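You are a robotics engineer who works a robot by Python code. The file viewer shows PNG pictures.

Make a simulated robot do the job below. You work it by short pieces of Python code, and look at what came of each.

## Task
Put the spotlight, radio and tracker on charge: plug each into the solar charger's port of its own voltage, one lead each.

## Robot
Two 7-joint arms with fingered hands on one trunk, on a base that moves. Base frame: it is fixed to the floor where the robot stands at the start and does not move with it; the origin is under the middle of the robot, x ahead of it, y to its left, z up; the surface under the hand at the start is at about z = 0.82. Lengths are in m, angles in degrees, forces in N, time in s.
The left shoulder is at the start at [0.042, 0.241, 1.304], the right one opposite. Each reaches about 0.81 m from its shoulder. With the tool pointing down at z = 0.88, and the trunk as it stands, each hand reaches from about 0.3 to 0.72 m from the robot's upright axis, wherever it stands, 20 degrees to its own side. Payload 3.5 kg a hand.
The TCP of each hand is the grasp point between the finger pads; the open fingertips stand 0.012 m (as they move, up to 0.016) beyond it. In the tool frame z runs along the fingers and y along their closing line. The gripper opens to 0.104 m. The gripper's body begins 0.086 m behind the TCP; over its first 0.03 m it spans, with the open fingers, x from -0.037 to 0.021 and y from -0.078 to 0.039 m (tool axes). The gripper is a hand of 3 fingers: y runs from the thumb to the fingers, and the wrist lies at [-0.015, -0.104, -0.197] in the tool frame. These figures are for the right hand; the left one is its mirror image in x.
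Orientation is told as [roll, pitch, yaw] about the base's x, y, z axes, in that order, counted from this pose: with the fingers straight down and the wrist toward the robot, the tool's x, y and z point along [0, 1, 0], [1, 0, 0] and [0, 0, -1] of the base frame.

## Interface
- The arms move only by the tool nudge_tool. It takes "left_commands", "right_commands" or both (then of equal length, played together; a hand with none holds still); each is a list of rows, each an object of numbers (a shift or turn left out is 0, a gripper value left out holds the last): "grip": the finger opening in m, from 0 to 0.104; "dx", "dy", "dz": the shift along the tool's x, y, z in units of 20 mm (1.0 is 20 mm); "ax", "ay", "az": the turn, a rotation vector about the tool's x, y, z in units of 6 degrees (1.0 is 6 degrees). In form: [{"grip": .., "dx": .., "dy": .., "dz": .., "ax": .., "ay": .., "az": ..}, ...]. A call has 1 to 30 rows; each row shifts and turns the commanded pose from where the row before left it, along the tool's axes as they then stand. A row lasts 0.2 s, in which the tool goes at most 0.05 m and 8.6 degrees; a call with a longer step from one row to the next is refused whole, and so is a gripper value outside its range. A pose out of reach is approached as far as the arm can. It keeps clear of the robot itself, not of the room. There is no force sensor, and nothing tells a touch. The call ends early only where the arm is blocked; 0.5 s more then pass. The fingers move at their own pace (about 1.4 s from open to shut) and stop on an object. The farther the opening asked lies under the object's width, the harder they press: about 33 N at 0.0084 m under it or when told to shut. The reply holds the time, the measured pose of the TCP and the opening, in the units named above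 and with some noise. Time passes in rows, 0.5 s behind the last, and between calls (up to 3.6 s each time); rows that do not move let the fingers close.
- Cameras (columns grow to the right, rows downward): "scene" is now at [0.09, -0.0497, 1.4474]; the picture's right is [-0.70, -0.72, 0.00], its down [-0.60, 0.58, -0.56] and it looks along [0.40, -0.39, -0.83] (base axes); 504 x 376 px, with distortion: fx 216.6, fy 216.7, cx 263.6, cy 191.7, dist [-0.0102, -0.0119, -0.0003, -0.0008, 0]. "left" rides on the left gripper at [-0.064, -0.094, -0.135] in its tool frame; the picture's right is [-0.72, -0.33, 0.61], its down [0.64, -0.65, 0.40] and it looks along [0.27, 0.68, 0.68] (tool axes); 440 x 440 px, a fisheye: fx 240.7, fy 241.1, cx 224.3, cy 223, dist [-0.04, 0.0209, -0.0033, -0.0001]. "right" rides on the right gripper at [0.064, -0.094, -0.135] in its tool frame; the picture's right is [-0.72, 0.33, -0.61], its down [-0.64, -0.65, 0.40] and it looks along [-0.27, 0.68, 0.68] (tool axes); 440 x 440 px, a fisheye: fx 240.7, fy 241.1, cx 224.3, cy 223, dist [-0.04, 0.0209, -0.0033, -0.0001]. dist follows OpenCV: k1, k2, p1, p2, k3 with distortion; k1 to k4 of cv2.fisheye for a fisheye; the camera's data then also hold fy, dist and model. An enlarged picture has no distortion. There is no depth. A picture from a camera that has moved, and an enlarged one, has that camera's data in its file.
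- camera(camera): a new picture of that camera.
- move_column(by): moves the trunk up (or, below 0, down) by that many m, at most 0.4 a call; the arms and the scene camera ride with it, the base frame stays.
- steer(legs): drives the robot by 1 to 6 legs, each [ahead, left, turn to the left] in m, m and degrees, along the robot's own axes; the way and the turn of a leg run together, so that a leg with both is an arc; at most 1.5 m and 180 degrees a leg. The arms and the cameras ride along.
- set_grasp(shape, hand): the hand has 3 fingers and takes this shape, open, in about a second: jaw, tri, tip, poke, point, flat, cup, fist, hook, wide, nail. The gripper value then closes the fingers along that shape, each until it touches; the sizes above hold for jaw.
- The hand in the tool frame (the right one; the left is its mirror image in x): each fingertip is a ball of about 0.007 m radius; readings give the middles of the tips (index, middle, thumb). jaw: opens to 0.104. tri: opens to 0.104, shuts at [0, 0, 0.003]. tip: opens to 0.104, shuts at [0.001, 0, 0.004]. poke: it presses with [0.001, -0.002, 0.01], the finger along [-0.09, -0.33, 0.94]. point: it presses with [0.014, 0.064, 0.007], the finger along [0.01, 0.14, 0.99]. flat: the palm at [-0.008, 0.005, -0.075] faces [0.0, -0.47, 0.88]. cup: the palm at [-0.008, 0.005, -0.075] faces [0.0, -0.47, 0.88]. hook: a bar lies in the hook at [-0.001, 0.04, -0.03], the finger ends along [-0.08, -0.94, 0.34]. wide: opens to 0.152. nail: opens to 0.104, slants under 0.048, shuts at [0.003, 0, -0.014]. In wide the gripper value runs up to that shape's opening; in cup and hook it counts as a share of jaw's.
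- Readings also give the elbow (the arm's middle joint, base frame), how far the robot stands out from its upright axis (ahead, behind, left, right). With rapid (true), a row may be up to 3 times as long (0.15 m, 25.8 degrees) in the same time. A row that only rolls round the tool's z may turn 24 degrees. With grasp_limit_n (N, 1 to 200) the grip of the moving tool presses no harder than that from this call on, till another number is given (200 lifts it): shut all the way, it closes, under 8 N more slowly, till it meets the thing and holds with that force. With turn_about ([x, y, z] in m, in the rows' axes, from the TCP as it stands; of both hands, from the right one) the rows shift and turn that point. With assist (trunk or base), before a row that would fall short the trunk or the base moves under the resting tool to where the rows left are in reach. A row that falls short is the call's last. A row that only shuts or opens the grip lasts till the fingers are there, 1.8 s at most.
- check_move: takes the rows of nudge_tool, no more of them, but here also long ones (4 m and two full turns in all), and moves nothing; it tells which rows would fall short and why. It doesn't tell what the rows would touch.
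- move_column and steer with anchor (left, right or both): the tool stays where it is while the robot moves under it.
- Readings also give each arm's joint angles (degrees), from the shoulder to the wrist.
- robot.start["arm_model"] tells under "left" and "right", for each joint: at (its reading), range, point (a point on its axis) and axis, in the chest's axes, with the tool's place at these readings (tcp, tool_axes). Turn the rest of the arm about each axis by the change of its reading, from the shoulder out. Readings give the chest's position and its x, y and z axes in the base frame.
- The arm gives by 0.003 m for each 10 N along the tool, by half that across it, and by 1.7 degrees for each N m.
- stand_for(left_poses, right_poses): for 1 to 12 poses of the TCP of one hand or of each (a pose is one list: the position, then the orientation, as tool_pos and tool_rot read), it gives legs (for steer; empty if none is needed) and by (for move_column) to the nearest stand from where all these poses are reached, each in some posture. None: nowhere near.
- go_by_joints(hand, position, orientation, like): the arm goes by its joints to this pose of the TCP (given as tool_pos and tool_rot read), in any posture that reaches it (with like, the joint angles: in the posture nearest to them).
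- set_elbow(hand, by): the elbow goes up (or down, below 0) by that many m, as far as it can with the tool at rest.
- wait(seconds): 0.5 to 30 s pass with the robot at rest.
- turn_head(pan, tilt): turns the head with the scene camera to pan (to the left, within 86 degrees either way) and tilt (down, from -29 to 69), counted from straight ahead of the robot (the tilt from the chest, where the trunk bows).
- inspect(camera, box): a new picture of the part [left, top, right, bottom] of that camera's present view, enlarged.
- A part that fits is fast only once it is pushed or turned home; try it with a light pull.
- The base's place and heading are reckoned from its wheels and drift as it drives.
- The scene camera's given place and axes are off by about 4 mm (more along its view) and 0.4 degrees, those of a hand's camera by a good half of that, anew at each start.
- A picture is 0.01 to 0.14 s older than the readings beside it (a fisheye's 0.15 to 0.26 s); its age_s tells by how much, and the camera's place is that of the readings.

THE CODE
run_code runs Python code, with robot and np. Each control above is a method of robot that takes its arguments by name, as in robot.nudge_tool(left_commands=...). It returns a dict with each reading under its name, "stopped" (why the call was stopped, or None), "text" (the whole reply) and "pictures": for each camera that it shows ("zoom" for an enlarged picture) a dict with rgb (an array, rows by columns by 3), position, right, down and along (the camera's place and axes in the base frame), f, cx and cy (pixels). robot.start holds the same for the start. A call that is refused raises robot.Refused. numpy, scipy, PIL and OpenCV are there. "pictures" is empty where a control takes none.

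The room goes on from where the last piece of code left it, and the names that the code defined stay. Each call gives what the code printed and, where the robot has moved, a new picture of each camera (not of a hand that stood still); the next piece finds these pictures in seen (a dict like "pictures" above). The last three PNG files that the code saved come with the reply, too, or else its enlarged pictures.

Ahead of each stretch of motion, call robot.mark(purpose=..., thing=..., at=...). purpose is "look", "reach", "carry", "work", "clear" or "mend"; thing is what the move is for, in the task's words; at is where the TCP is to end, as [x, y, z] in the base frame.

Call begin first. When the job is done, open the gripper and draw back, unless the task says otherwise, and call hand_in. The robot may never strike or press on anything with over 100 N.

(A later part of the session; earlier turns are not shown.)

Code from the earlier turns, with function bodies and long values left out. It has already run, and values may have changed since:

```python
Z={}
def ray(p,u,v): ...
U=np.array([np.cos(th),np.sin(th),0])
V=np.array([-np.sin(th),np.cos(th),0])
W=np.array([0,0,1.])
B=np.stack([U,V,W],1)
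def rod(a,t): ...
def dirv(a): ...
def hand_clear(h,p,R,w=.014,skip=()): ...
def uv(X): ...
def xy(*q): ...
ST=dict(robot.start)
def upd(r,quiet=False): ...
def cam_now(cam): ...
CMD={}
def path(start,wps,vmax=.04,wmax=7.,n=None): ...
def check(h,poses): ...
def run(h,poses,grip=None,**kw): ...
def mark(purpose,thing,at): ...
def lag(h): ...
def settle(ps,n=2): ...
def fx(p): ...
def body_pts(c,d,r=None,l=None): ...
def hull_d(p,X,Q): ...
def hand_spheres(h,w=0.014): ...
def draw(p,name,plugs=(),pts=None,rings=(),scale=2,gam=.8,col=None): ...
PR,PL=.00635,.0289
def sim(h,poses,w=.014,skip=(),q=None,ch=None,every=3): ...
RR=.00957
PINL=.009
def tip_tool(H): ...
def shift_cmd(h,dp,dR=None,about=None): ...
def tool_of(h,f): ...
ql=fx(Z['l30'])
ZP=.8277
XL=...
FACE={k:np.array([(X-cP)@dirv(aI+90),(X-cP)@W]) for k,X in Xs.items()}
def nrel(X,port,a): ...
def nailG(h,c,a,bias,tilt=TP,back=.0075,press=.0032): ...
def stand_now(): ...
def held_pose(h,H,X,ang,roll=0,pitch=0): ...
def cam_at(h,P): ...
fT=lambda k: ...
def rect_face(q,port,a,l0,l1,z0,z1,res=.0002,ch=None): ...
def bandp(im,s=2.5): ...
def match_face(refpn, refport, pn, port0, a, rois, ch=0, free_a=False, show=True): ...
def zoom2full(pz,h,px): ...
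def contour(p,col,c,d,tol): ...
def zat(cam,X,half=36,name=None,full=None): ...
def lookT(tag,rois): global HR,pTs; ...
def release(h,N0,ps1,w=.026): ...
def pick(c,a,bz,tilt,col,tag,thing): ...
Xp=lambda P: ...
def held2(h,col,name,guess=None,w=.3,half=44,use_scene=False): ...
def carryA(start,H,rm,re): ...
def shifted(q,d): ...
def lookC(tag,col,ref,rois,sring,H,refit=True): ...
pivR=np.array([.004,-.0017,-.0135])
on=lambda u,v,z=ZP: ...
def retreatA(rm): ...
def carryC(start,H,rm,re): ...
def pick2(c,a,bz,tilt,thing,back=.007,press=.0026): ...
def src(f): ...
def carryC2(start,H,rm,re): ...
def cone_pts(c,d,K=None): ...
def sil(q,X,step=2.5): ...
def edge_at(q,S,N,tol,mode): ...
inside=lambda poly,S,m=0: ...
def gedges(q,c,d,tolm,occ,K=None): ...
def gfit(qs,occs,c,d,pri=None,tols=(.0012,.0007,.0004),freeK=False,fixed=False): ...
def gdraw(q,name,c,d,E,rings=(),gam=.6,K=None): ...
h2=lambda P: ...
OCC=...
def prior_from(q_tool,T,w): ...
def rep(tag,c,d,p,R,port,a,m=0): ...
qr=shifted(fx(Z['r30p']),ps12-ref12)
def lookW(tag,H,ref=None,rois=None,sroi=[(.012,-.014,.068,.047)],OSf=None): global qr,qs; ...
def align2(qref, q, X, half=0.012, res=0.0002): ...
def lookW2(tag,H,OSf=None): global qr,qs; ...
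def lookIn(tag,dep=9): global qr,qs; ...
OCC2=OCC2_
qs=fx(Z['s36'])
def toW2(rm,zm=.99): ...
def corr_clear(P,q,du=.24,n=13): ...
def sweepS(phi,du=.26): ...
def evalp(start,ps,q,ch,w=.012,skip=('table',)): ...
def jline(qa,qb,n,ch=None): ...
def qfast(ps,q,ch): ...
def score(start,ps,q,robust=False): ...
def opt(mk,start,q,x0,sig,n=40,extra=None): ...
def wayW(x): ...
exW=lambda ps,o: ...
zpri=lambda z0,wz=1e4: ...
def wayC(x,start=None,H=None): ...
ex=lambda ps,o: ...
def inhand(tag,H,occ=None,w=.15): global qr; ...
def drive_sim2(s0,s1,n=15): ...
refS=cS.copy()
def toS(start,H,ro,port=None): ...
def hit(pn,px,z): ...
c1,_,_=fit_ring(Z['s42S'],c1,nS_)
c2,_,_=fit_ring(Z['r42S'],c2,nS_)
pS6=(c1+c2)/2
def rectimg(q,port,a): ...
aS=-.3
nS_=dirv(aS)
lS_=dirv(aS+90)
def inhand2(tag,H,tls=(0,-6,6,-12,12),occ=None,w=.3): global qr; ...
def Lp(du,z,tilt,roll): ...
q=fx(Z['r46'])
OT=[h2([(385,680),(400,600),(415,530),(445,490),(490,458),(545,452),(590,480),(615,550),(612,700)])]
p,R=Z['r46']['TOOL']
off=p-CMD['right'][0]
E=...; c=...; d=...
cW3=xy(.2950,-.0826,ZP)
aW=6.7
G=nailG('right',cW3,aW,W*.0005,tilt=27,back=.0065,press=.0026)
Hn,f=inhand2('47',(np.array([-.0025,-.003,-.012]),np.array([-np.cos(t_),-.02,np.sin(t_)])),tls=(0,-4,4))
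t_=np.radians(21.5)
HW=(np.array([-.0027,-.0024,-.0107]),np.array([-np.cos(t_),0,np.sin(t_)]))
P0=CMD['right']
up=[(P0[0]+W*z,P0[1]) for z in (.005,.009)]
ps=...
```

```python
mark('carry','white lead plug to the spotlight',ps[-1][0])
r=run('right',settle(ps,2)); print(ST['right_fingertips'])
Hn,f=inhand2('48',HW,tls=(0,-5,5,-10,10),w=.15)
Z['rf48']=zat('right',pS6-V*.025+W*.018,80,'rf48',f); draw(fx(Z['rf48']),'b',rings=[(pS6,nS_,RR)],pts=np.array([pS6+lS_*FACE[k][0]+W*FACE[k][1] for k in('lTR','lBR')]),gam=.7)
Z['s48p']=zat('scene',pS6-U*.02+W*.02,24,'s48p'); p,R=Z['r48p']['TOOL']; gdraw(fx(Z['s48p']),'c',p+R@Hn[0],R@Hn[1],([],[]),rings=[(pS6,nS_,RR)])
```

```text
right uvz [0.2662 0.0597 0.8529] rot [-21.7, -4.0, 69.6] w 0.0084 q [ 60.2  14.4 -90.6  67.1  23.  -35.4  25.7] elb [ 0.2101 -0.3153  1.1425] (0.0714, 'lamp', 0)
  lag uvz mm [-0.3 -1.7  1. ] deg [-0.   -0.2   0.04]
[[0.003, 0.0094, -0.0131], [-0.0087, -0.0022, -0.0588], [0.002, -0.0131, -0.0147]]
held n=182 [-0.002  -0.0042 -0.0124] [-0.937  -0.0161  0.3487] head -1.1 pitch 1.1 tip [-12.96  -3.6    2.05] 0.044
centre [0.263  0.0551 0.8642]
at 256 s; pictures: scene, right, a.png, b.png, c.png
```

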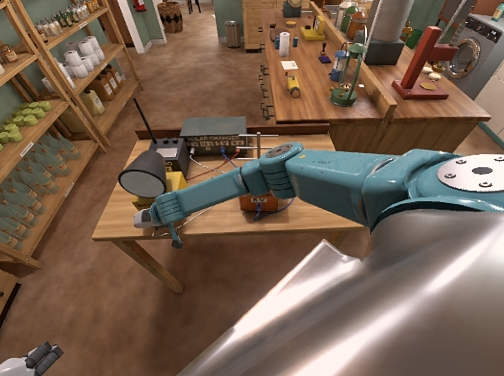

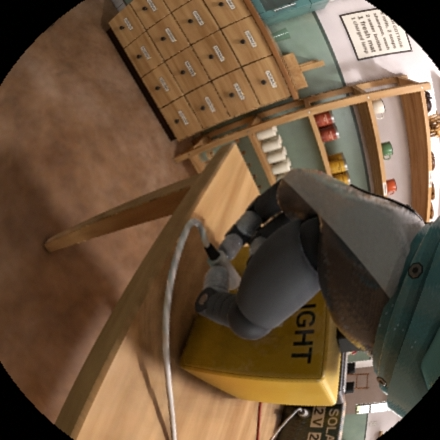

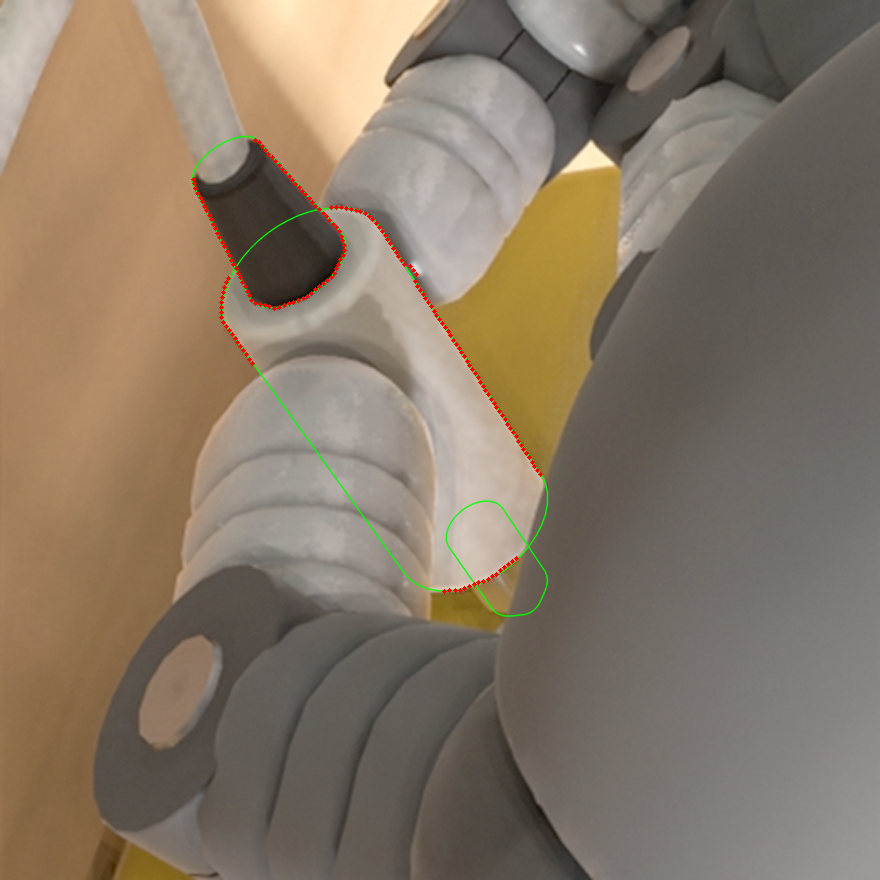

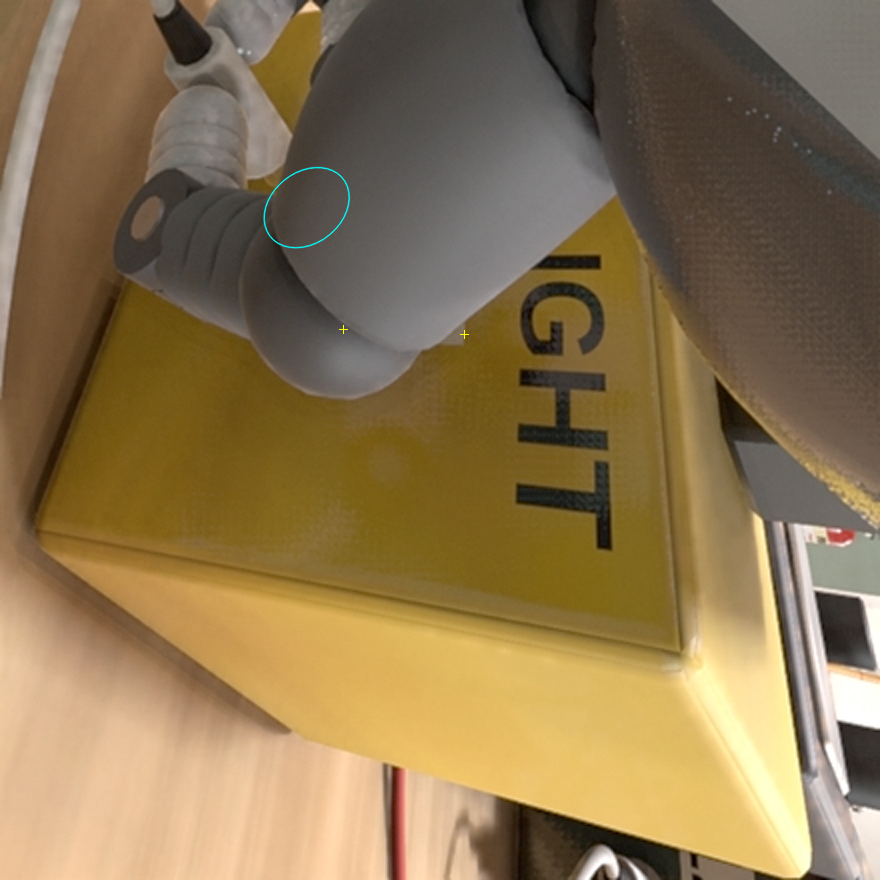

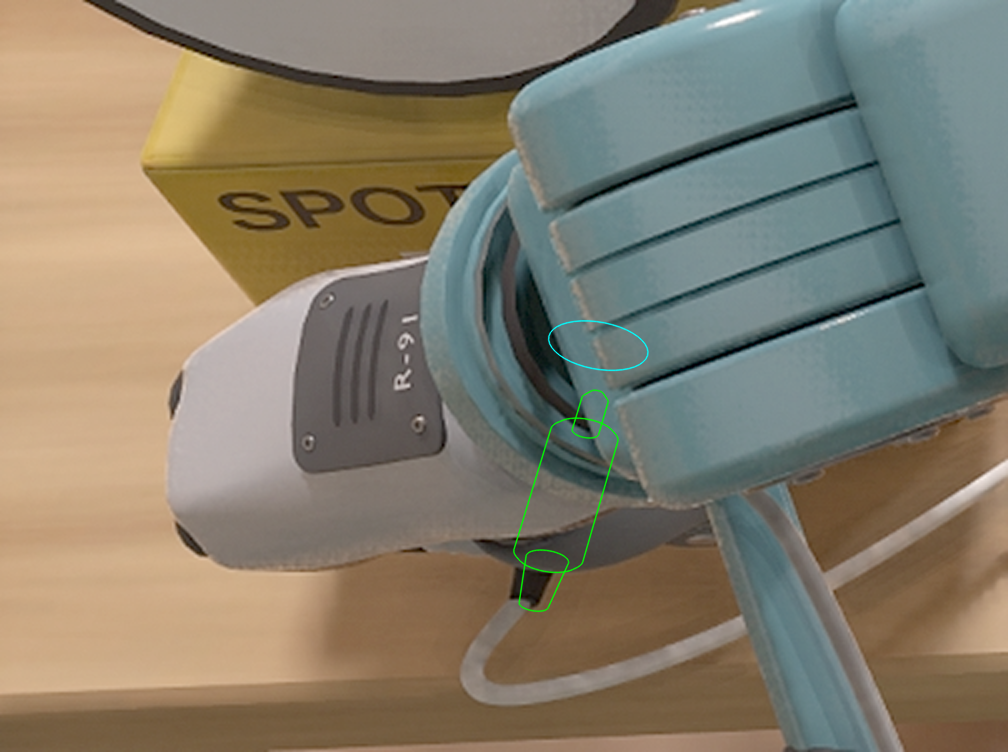

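```python
def onface(pn,px,port,a=None):
    a=aS if a is None else a; o,dd=ray(fx(Z[pn]),*h2(px)); n=dirv(a); X=o+dd*((port-o)@n)/(dd@n); return nrel(X,port,a)[1:].round(1)
print('TL',onface('lS41',(297,741),refS),'BL',onface('lS41',(699,731),refS),'| s42S TR',onface('s42S',(742,280),pS6),'BR',onface('s42S',(884,540),pS6),'TL',onface('s42S',(134,303),pS6),'| r42S BR',onface('r42S',(136,661),pS6))
roisS=[(-.014,-.058,.062,.041)]
for refpn,rp in (('lS41',refS),('r42S',c2),('s42S',c1)):
    ps_=match_face(refpn,rp,'rf48',pS6,aS,roisS,ch=0,show=False); print('   corners',onface('rf48',(682,654),ps_),onface('rf48',(38,531),ps_),'label',onface('rf48',(462,346),ps_))
pss=match_face('s42S',c1,'s48p',pS6,aS,[(.066,.016,.07,.041)],ch=0,show=False)
Z['l48']=zat('left',pS6-U*.02,36,'l48'); draw(fx(Z['l48']),'a',rings=[(pS6,nS_,RR)],gam=.7);
```

```text
TL [63.8 66.5] BL [ 64.  -37.6] | s42S TR [-63.   67.2] BR [-62.4 -37.2] TL [61.6 66.9] | r42S BR [-64.3 -35.5]
face shift (n,l,z) mm [ 1.87 -0.65 -1.77] corr 0.976
   corners [-63.3  66.2] [-63.2 -37.6] label [-26.5  36.2]
face shift (n,l,z) mm [ 1.26 -0.98 -1.52] corr 0.97
   corners [-63.1  66. ] [-63.  -37.4] label [-26.5  36.2]
face shift (n,l,z) mm [ 1.14 -1.32 -1.21] corr 0.977
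   corners [-62.8  65.7] [-62.7 -37.6] label [-26.2  35.9]
face shift (n,l,z) mm [ 0.21 -0.15  0.37] corr 0.992
at 256 s; pictures: a.png
```

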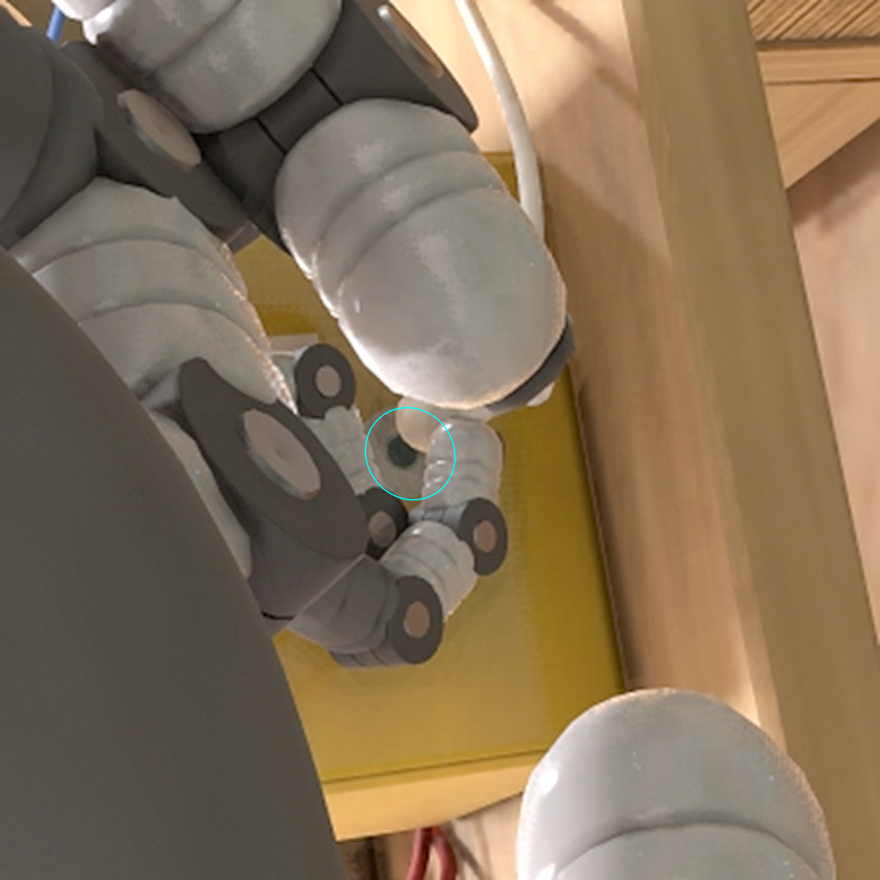

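```python
def lookS(tag,H,new=True,dep=None,occ=None,OSs=None,hole=None):
    global qr,qs,ql
    if new:
        f=cam_now('right'); p,R=tool_of('right',f); Z['r'+tag+'p']=zat('right',p+R@np.array([-.006,-.0015,-.009]),44,'r'+tag+'p',f); Z['rf'+tag]=zat('right',pS6-V*.025+W*.018,80,'rf'+tag,f)
        Z['s'+tag+'p']=zat('scene',pS6-U*.02+W*.02,24,'s'+tag+'p'); Z['l'+tag]=zat('left',pS6-U*.02,36,'l'+tag)
    p,R=Z['r'+tag+'p']['TOOL']; ps_=match_face('lS41',refS,'rf'+tag,pS6,aS,roisS,ch=0,show=False); qr=shifted(fx(Z['r'+tag+'p']),ps_-pS6); print('pic-cmd',nrel(p,CMD['right'][0],aS).round(1),'true tcp - cmd',nrel(p-(ps_-pS6),CMD['right'][0],aS).round(1)); p=p-(ps_-pS6)
    T=np.array(ST['right_fingertips']); print(T.tolist())
    c0,d0=(p+R@H[0],R@H[1]) if dep is None else (pS6+nS_*(dep/1000-PL/2-PINL),nS_)
    c,d,K,E,m=gfit([qr],[occ or OCC],c0,d0,prior_from((p,R),T,.15)); rep('hand only',c,d,p,R,pS6,aS,m)
    c,d,K,E,m=gfit([qr],[occ or OCC],c,d,prior_from((p,R),T,.6)); rep('hand, pinch',c,d,p,R,pS6,aS,m)
    gdraw(qr,'a',c,d,E[0],rings=[(pS6,nS_,RR),(pS6,nS_,.0033)])
    pss=match_face('s42S',c1,'s'+tag+'p',pS6,aS,[(.066,.022,.07,.043)],ch=0,show=False); qs=shifted(fx(Z['s'+tag+'p']),pss-pS6); gdraw(qs,'b',c,d,([],[]))
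    ql=fx(Z['l'+tag]); ql=shifted(ql,align2(qlref,ql,XL,half=.012)) if 'qlref' in globals() else ql
    gdraw(ql,'c',c,d,([],[]),rings=[(pS6,nS_,RR),(pS6,nS_,.003)])
    return c,d,p,R
q_=fx(Z['l48']); o,dd=ray(q_,*h2((402,452))); Xh=o+dd*((pS6-o)@nS_)/(dd@nS_); print(nrel(Xh,pS6,aS)); qlref=shifted(q_,Xh-pS6); XL=pS6+lS_*.06-W*.036
c,d,p,R=lookS('48',Hn,new=False)
```

```text
[ 0.     -0.3809  1.6724]
face shift (n,l,z) mm [ 1.87 -0.65 -1.77] corr 0.976
pic-cmd [-0.6 -1.2  0.4] true tcp - cmd [-2.5 -0.5  2.2]
[[0.003, 0.0094, -0.0131], [-0.0087, -0.0022, -0.0588], [0.002, -0.0131, -0.0147]]
hand only [-0.002  -0.0042 -0.0124] [-0.9373 -0.0163  0.348 ] head -1.1 pitch 1.2 tip [-14.79  -2.92   3.82] 0.036
hand, pinch [-0.0029 -0.003  -0.0109] [-0.9422 -0.0274  0.3336] head -1.8 pitch 2.0 tip [-13.43  -1.98   3.17] 0.038
face shift (n,l,z) mm [ 0.03 -0.32  0.62] corr 0.992
align [ 0.56 -0.45  1.43] corr 1.0
at 256 s; pictures: a.png, b.png, c.png
```

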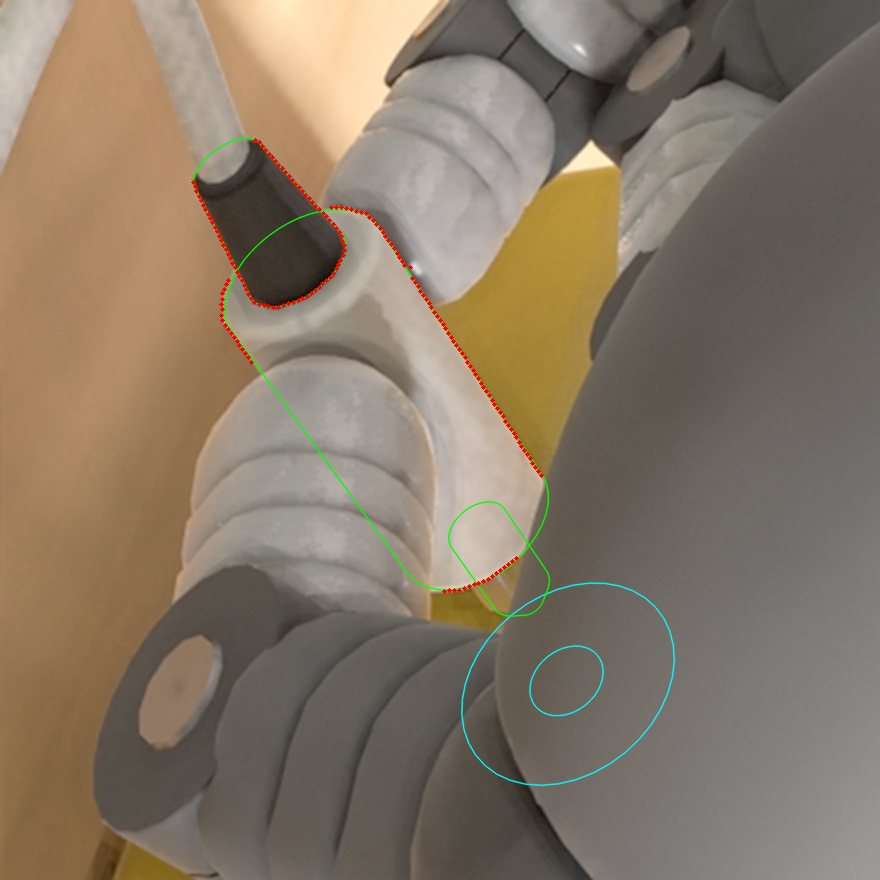

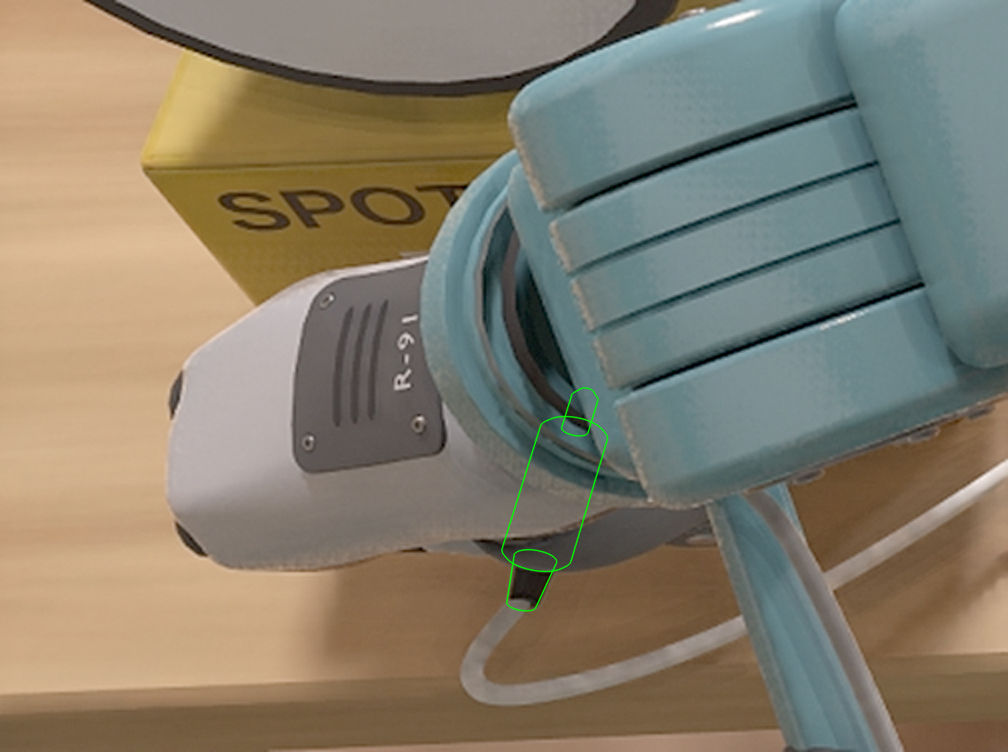

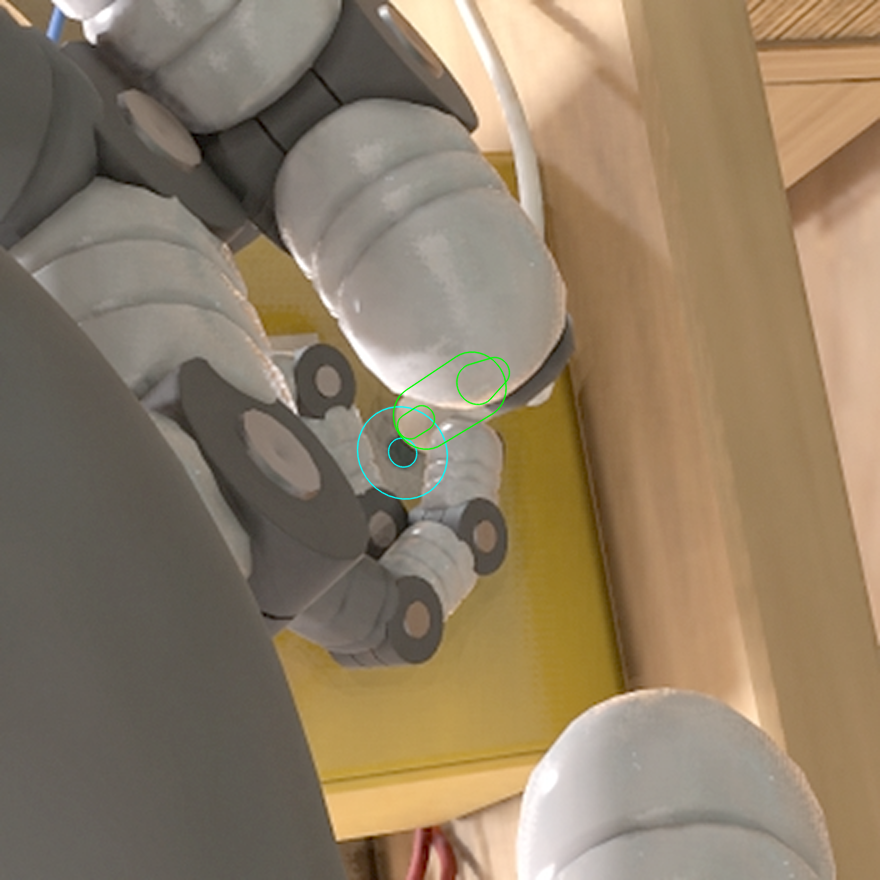

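```python
HW=(np.array([-.0028,-.0031,-.011]),np.array([-.941,-.02,.338])); HW=(HW[0],HW[1]/np.linalg.norm(HW[1]))
dR=rod(lS_,np.radians(1.6))@rod(W,np.radians(1.2))
P1=shift_cmd('right',nS_*.0106+lS_*.002-W*.0029,dR,tip_tool(HW)); ps=path(CMD['right'],[P1],vmax=.004,wmax=2.5); print(len(ps))
mark('work','white lead plug into the spotlight',P1[0])
r=run('right',settle(ps,2))
c,d,p,R=lookS('49',HW)
```

```text
5
right uvz [0.2755 0.0614 0.8499] rot [-20.2, -4.3, 70.6] w 0.0084 q [ 61.8  13.8 -92.   62.8  29.7 -30.8  21.2] elb [ 0.2105 -0.3114  1.1481] (0.0552, 'lamp', 0)
  lag uvz mm [-1.1 -1.5  0.3] deg [ 0.27 -0.3  -0.06]
face shift (n,l,z) mm [ 0.83  0.05 -1.38] corr 0.957
pic-cmd [-1.3  0.   0. ] true tcp - cmd [-2.1 -0.   1.4]
[[0.003, 0.0094, -0.0131], [-0.0087, -0.0022, -0.0588], [0.002, -0.0131, -0.0147]]
hand only [-0.002  -0.0042 -0.0123] [-0.9371 -0.0185  0.3488] head -0.1 pitch -0.6 tip [-3.76 -0.46  0.08] 0.038
hand, pinch [-0.0029 -0.003  -0.0109] [-0.9419 -0.0289  0.3347] head -0.8 pitch 0.2 tip [-2.49  0.48 -0.58] 0.039
face shift (n,l,z) mm [ 0.22 -0.22  0.3 ] corr 0.903
align [ 0.57 -0.33  1.43] corr 0.999
at 258 s; pictures: scene, right, a.png, b.png, c.png
```

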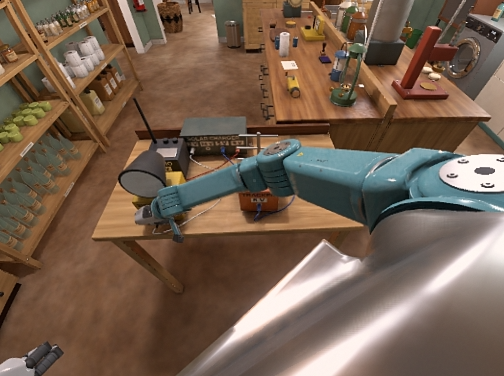

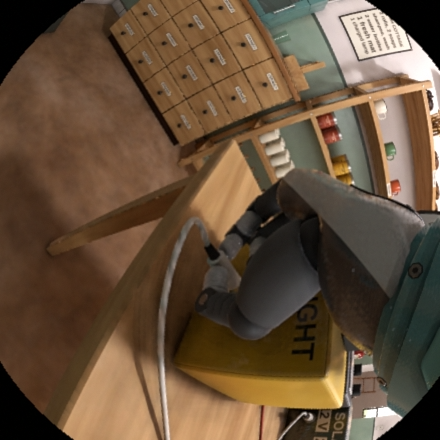

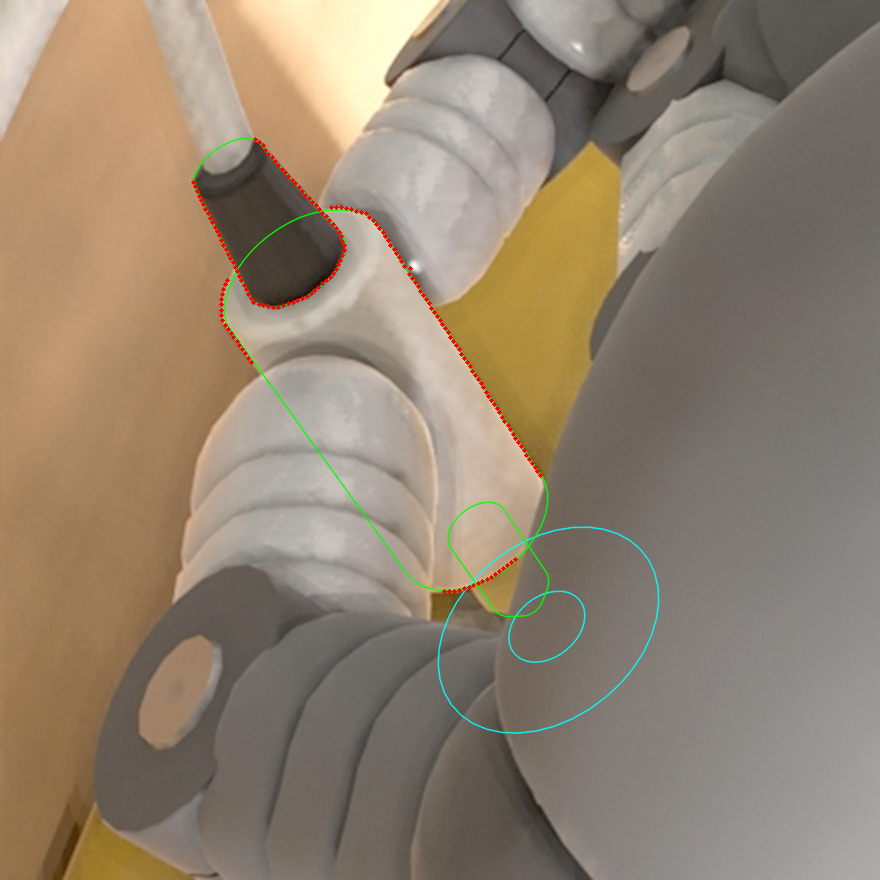

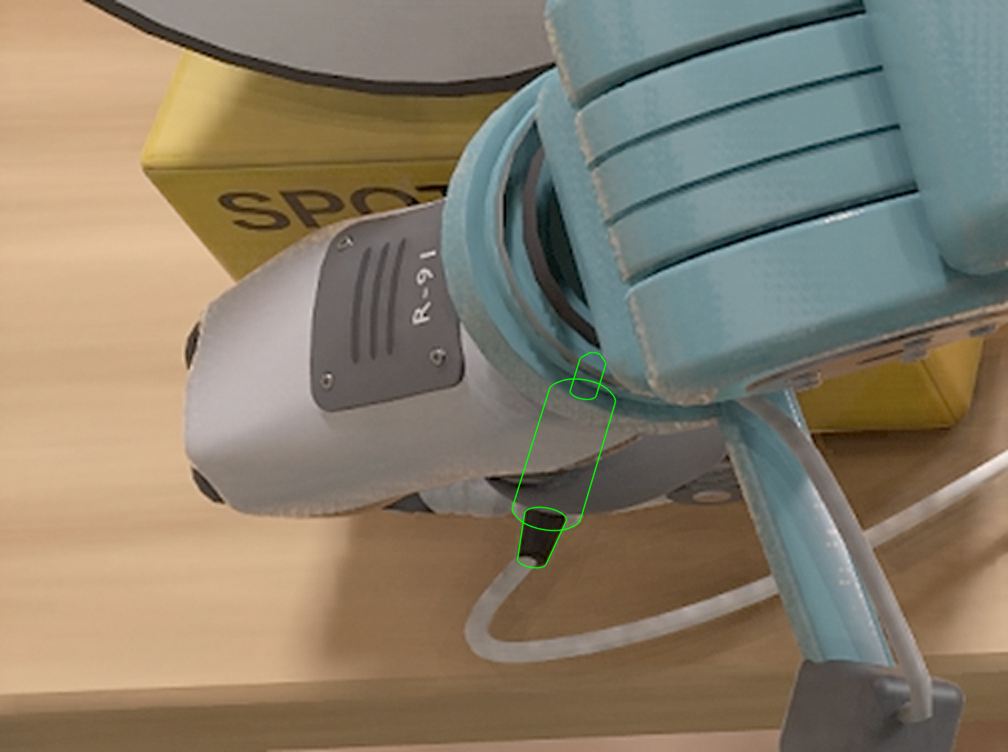

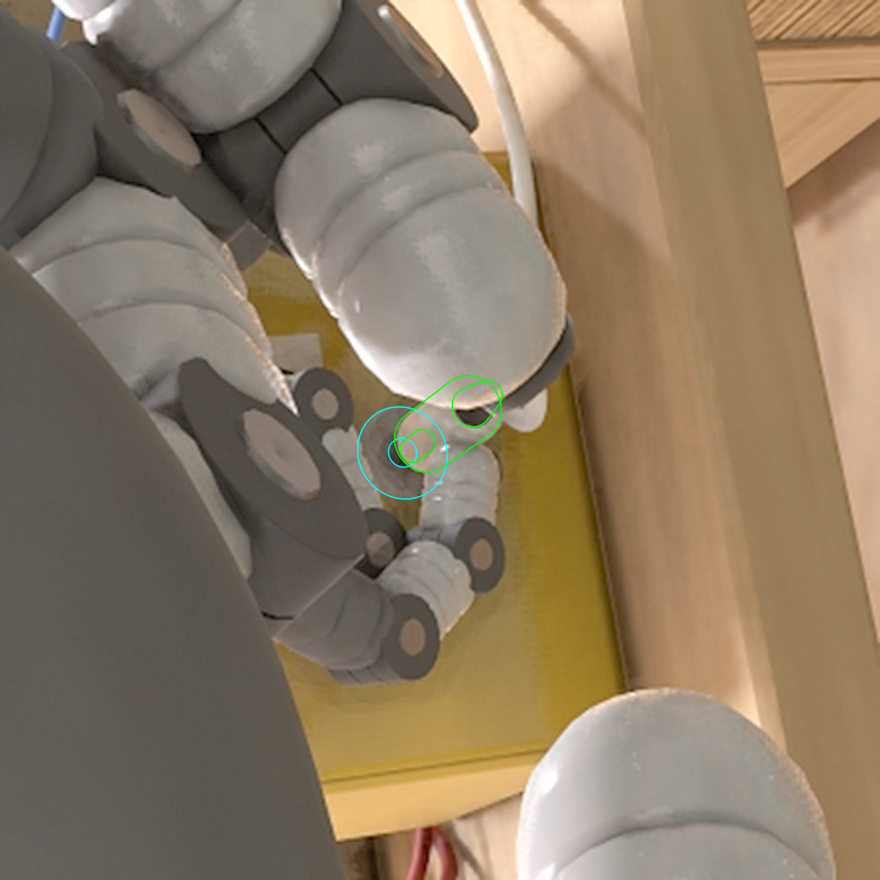

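```python
HW=((c-p)@R,d@R)
P0=CMD['right']; ps=[(P0[0]-lS_*.0002+nS_*s+W*.0005,P0[1]) for s in (.001,.0035,.006,.0085)]
mark('work','white lead plug into the spotlight',ps[-1][0])
r=run('right',settle(ps,2))
c,d,p,R=lookS('50',HW)
```

```text
right uvz [0.2807 0.0629 0.85  ] rot [-20.0, -4.2, 70.6] w 0.0068 q [ 62.2  13.7 -92.5  61.5  31.5 -29.6  19.8] elb [ 0.2088 -0.3096  1.149 ] (0.0508, 'lamp', 0)
  lag uvz mm [-4.4  0.2 -0.1] deg [ 0.17 -0.1  -0.04]
face shift (n,l,z) mm [ 1.81  0.25 -1.29] corr 0.864
pic-cmd [-3.   0.6 -0.3] true tcp - cmd [-4.8  0.3  1. ]
[[0.0043, 0.0094, -0.0136], [-0.0087, -0.0022, -0.0588], [0.002, -0.0131, -0.0147]]
hand only [-0.0016 -0.0051 -0.0132] [-0.9483 -0.015   0.317 ] head 0.0 pitch 1.2 tip [ 1.42 -1.3   1.53] 0.034
hand, pinch [-0.003  -0.0033 -0.0108] [-0.9563 -0.0335  0.2905] head -1.1 pitch 2.7 tip [3.54 0.24 0.5 ] 0.067
face shift (n,l,z) mm [ 0.38 -0.17  0.31] corr 0.596
align [ 0.61 -0.21  1.48] corr 0.997
at 260 s; pictures: scene, right, a.png, b.png, c.png
```

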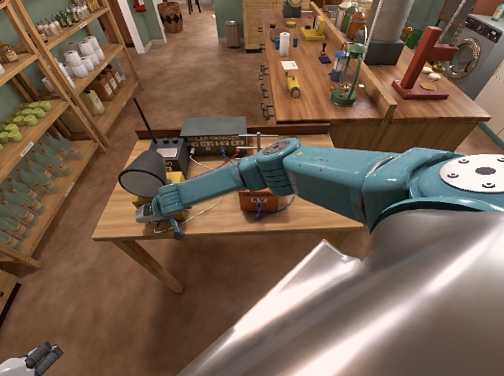

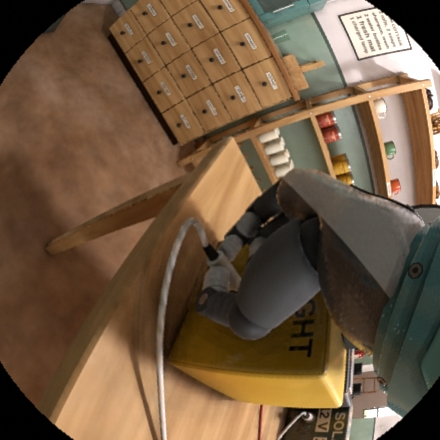

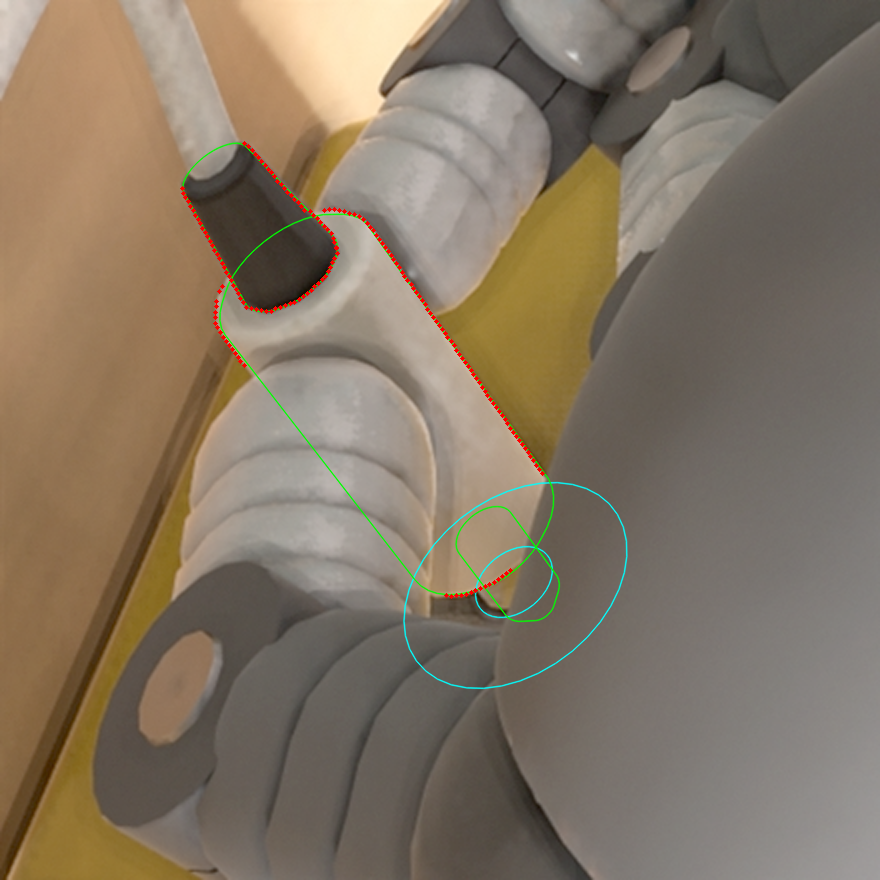

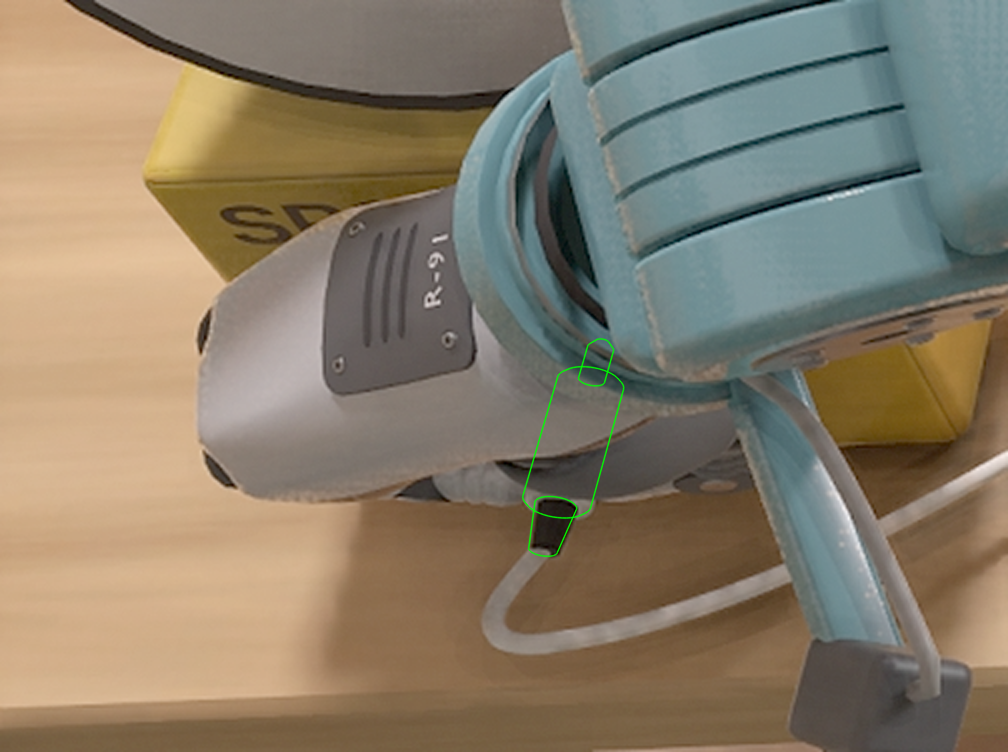

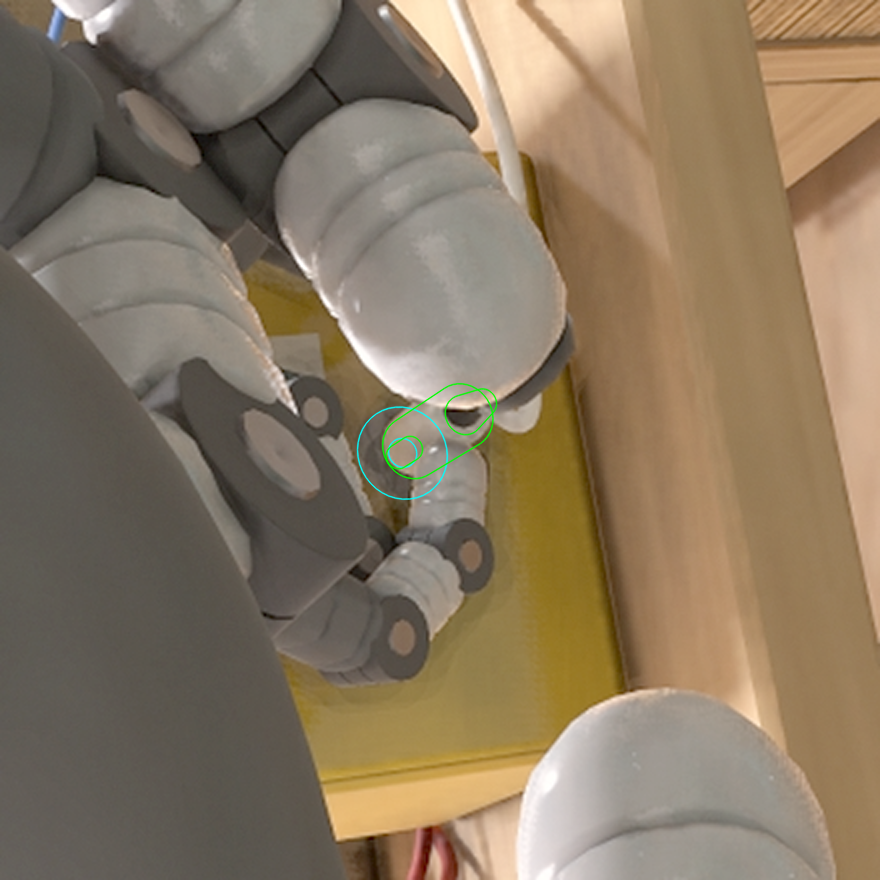

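```python
P0=CMD['right']; ps=[]
for f_ in (.15,.35,.55,.75,.9,1):
    ps.append(shift_cmd('right',nS_*.0125*f_+W*.0013*min(1,f_*2)-lS_*.0003*f_,rod(lS_,-np.radians(7.5*min(1,f_*1.3))),pivR))
sim('right',ps,every=0,skip=('table',))
mark('work','white lead plug into the spotlight',ps[-1][0])
r=run('right',settle(ps,2))
roisS=[(-.022,-.058,.062,.041)]
c,d,p,R=lookS('51',HW,dep=8,occ=OCC2)
```

```text
rows 6 worst hand (-0.0046, 'spot', 6, 5) arm (0.0497, 'lamp', 0, 0) err 0.0 margin 36
right uvz [0.291  0.0628 0.8515] rot [-27.2, -3.8, 71.5] w 0.0072 q [ 60.4  13.  -90.9  62.1  19.6 -32.8  23.4] elb [ 0.2057 -0.3114  1.1394] (0.0596, 'lamp', 0)
  lag uvz mm [-8.   0.5 -1.1] deg [-0.06  0.21  0.36]
face shift (n,l,z) mm [ 1.16 -0.64 -0.91] corr 0.927
pic-cmd [-7.7  0.9 -0.6] true tcp - cmd [-8.9  1.6  0.4]
[[0.0038, 0.0096, -0.0146], [-0.0087, -0.0022, -0.0588], [0.0051, -0.0121, -0.0155]]
hand only [ 0.     -0.0045 -0.0122] [-0.8992 -0.0704  0.4319] head -2.2 pitch 1.2 tip [ 8.72 -0.54  1.28] 0.092
hand, pinch [-0.0009 -0.0032 -0.0111] [-0.8886 -0.1057  0.4465] head -4.2 pitch 0.0 tip [9.93 0.04 0.34] 0.067
face shift (n,l,z) mm [ 5.61  4.83 -6.77] corr 0.658
align [0.29 0.35 0.59] corr 0.993
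at 261 s; pictures: scene, right, a.png, b.png, c.png
```

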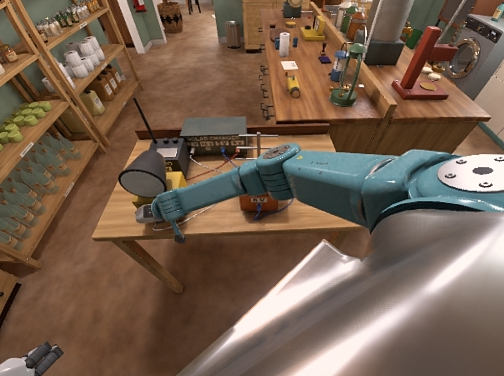

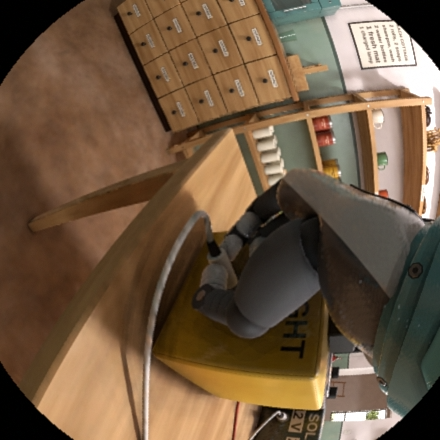

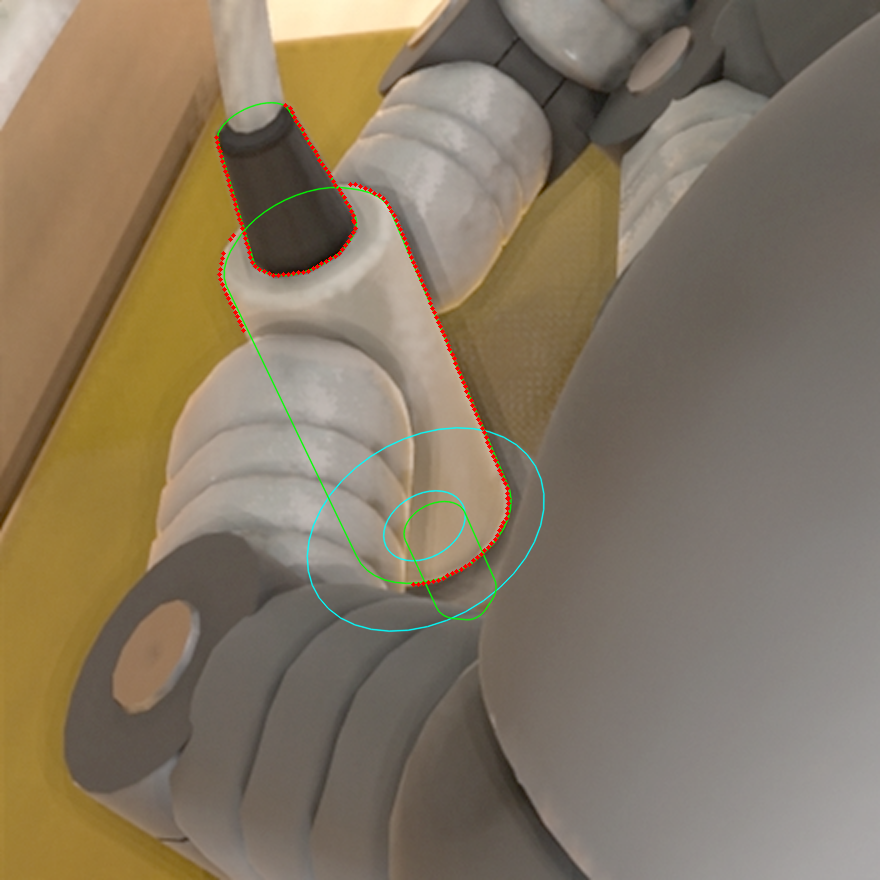

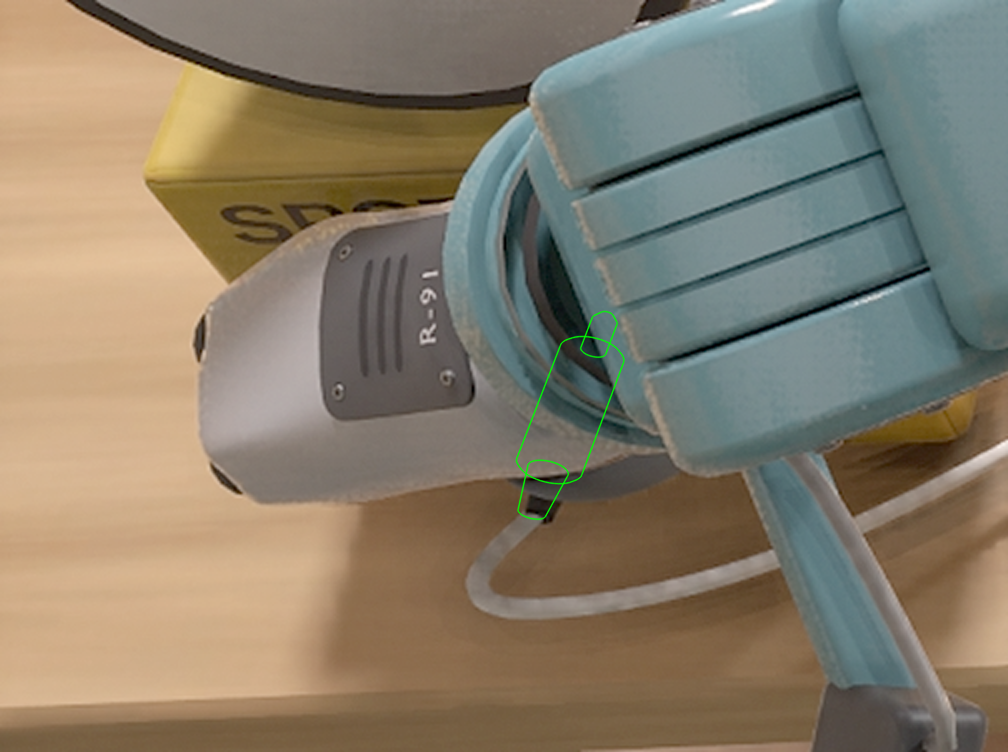

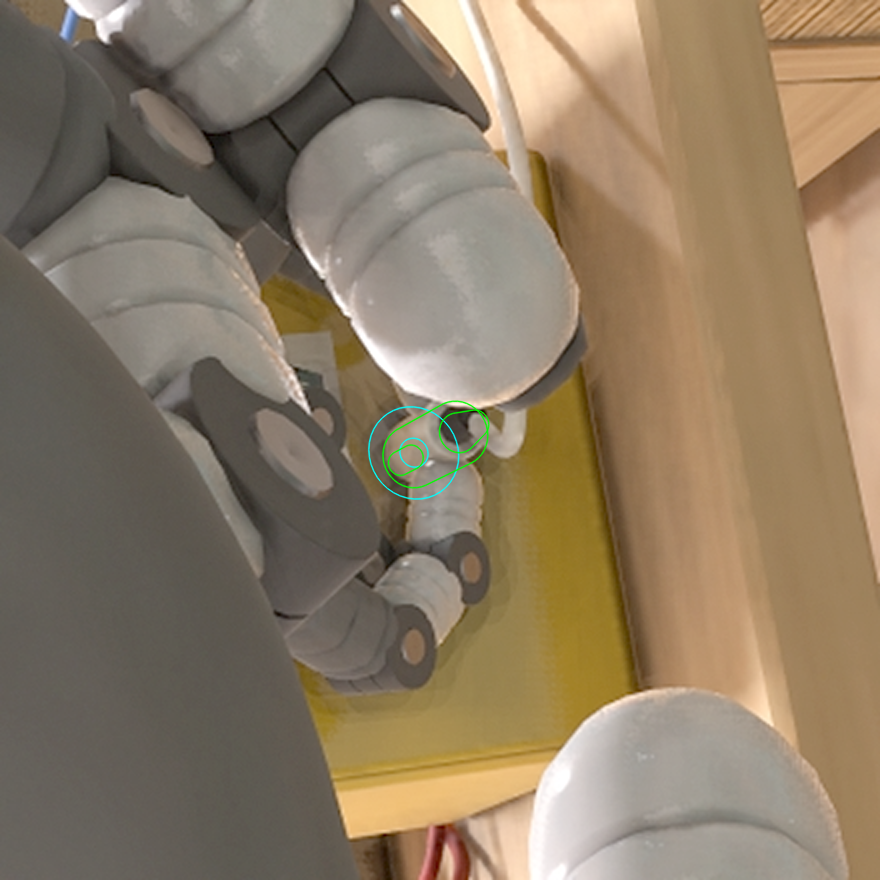

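```python
def inhole(occ,p,R,d0=None):
    best=None
    for yw in (0,-3,3,6):
        d0=dirv(aS+yw); c0=pS6-d0*(PL/2)
        c,d,K,E,m=gfit([qr],[occ],c0,d0,lambda c,d:nrel(c+d*PL/2,pS6,aS)[1:]*1.,tols=(.0015,.0008,.0004))
        n=(np.abs(hull_d(qr,body_pts(c,d),E[0][0])+.25)/E[0][2]<.12).sum()+(np.abs(hull_d(qr,cone_pts(c,d),E[0][1]))/E[0][2]<.12).sum()
        if best is None or n>best[0]: best=(n,c,d,E,m)
    n,c,d,E,m=best; rep('in hole n=%d'%n,c,d,p,R,pS6,aS,m); gdraw(qr,'a',c,d,E[0],rings=[(pS6,nS_,RR)]); draw(qr,'b',gam=.6); return c,d
c,d=inhole(OCC2,p,R)
```

```text
in hole n=163 [-0.0004 -0.0039 -0.0119] [-0.8853 -0.0996  0.4545] head -3.8 pitch -0.4 tip [ 9.14 -0.52  0.63] 0.052
at 261 s; pictures: a.png, b.png
```

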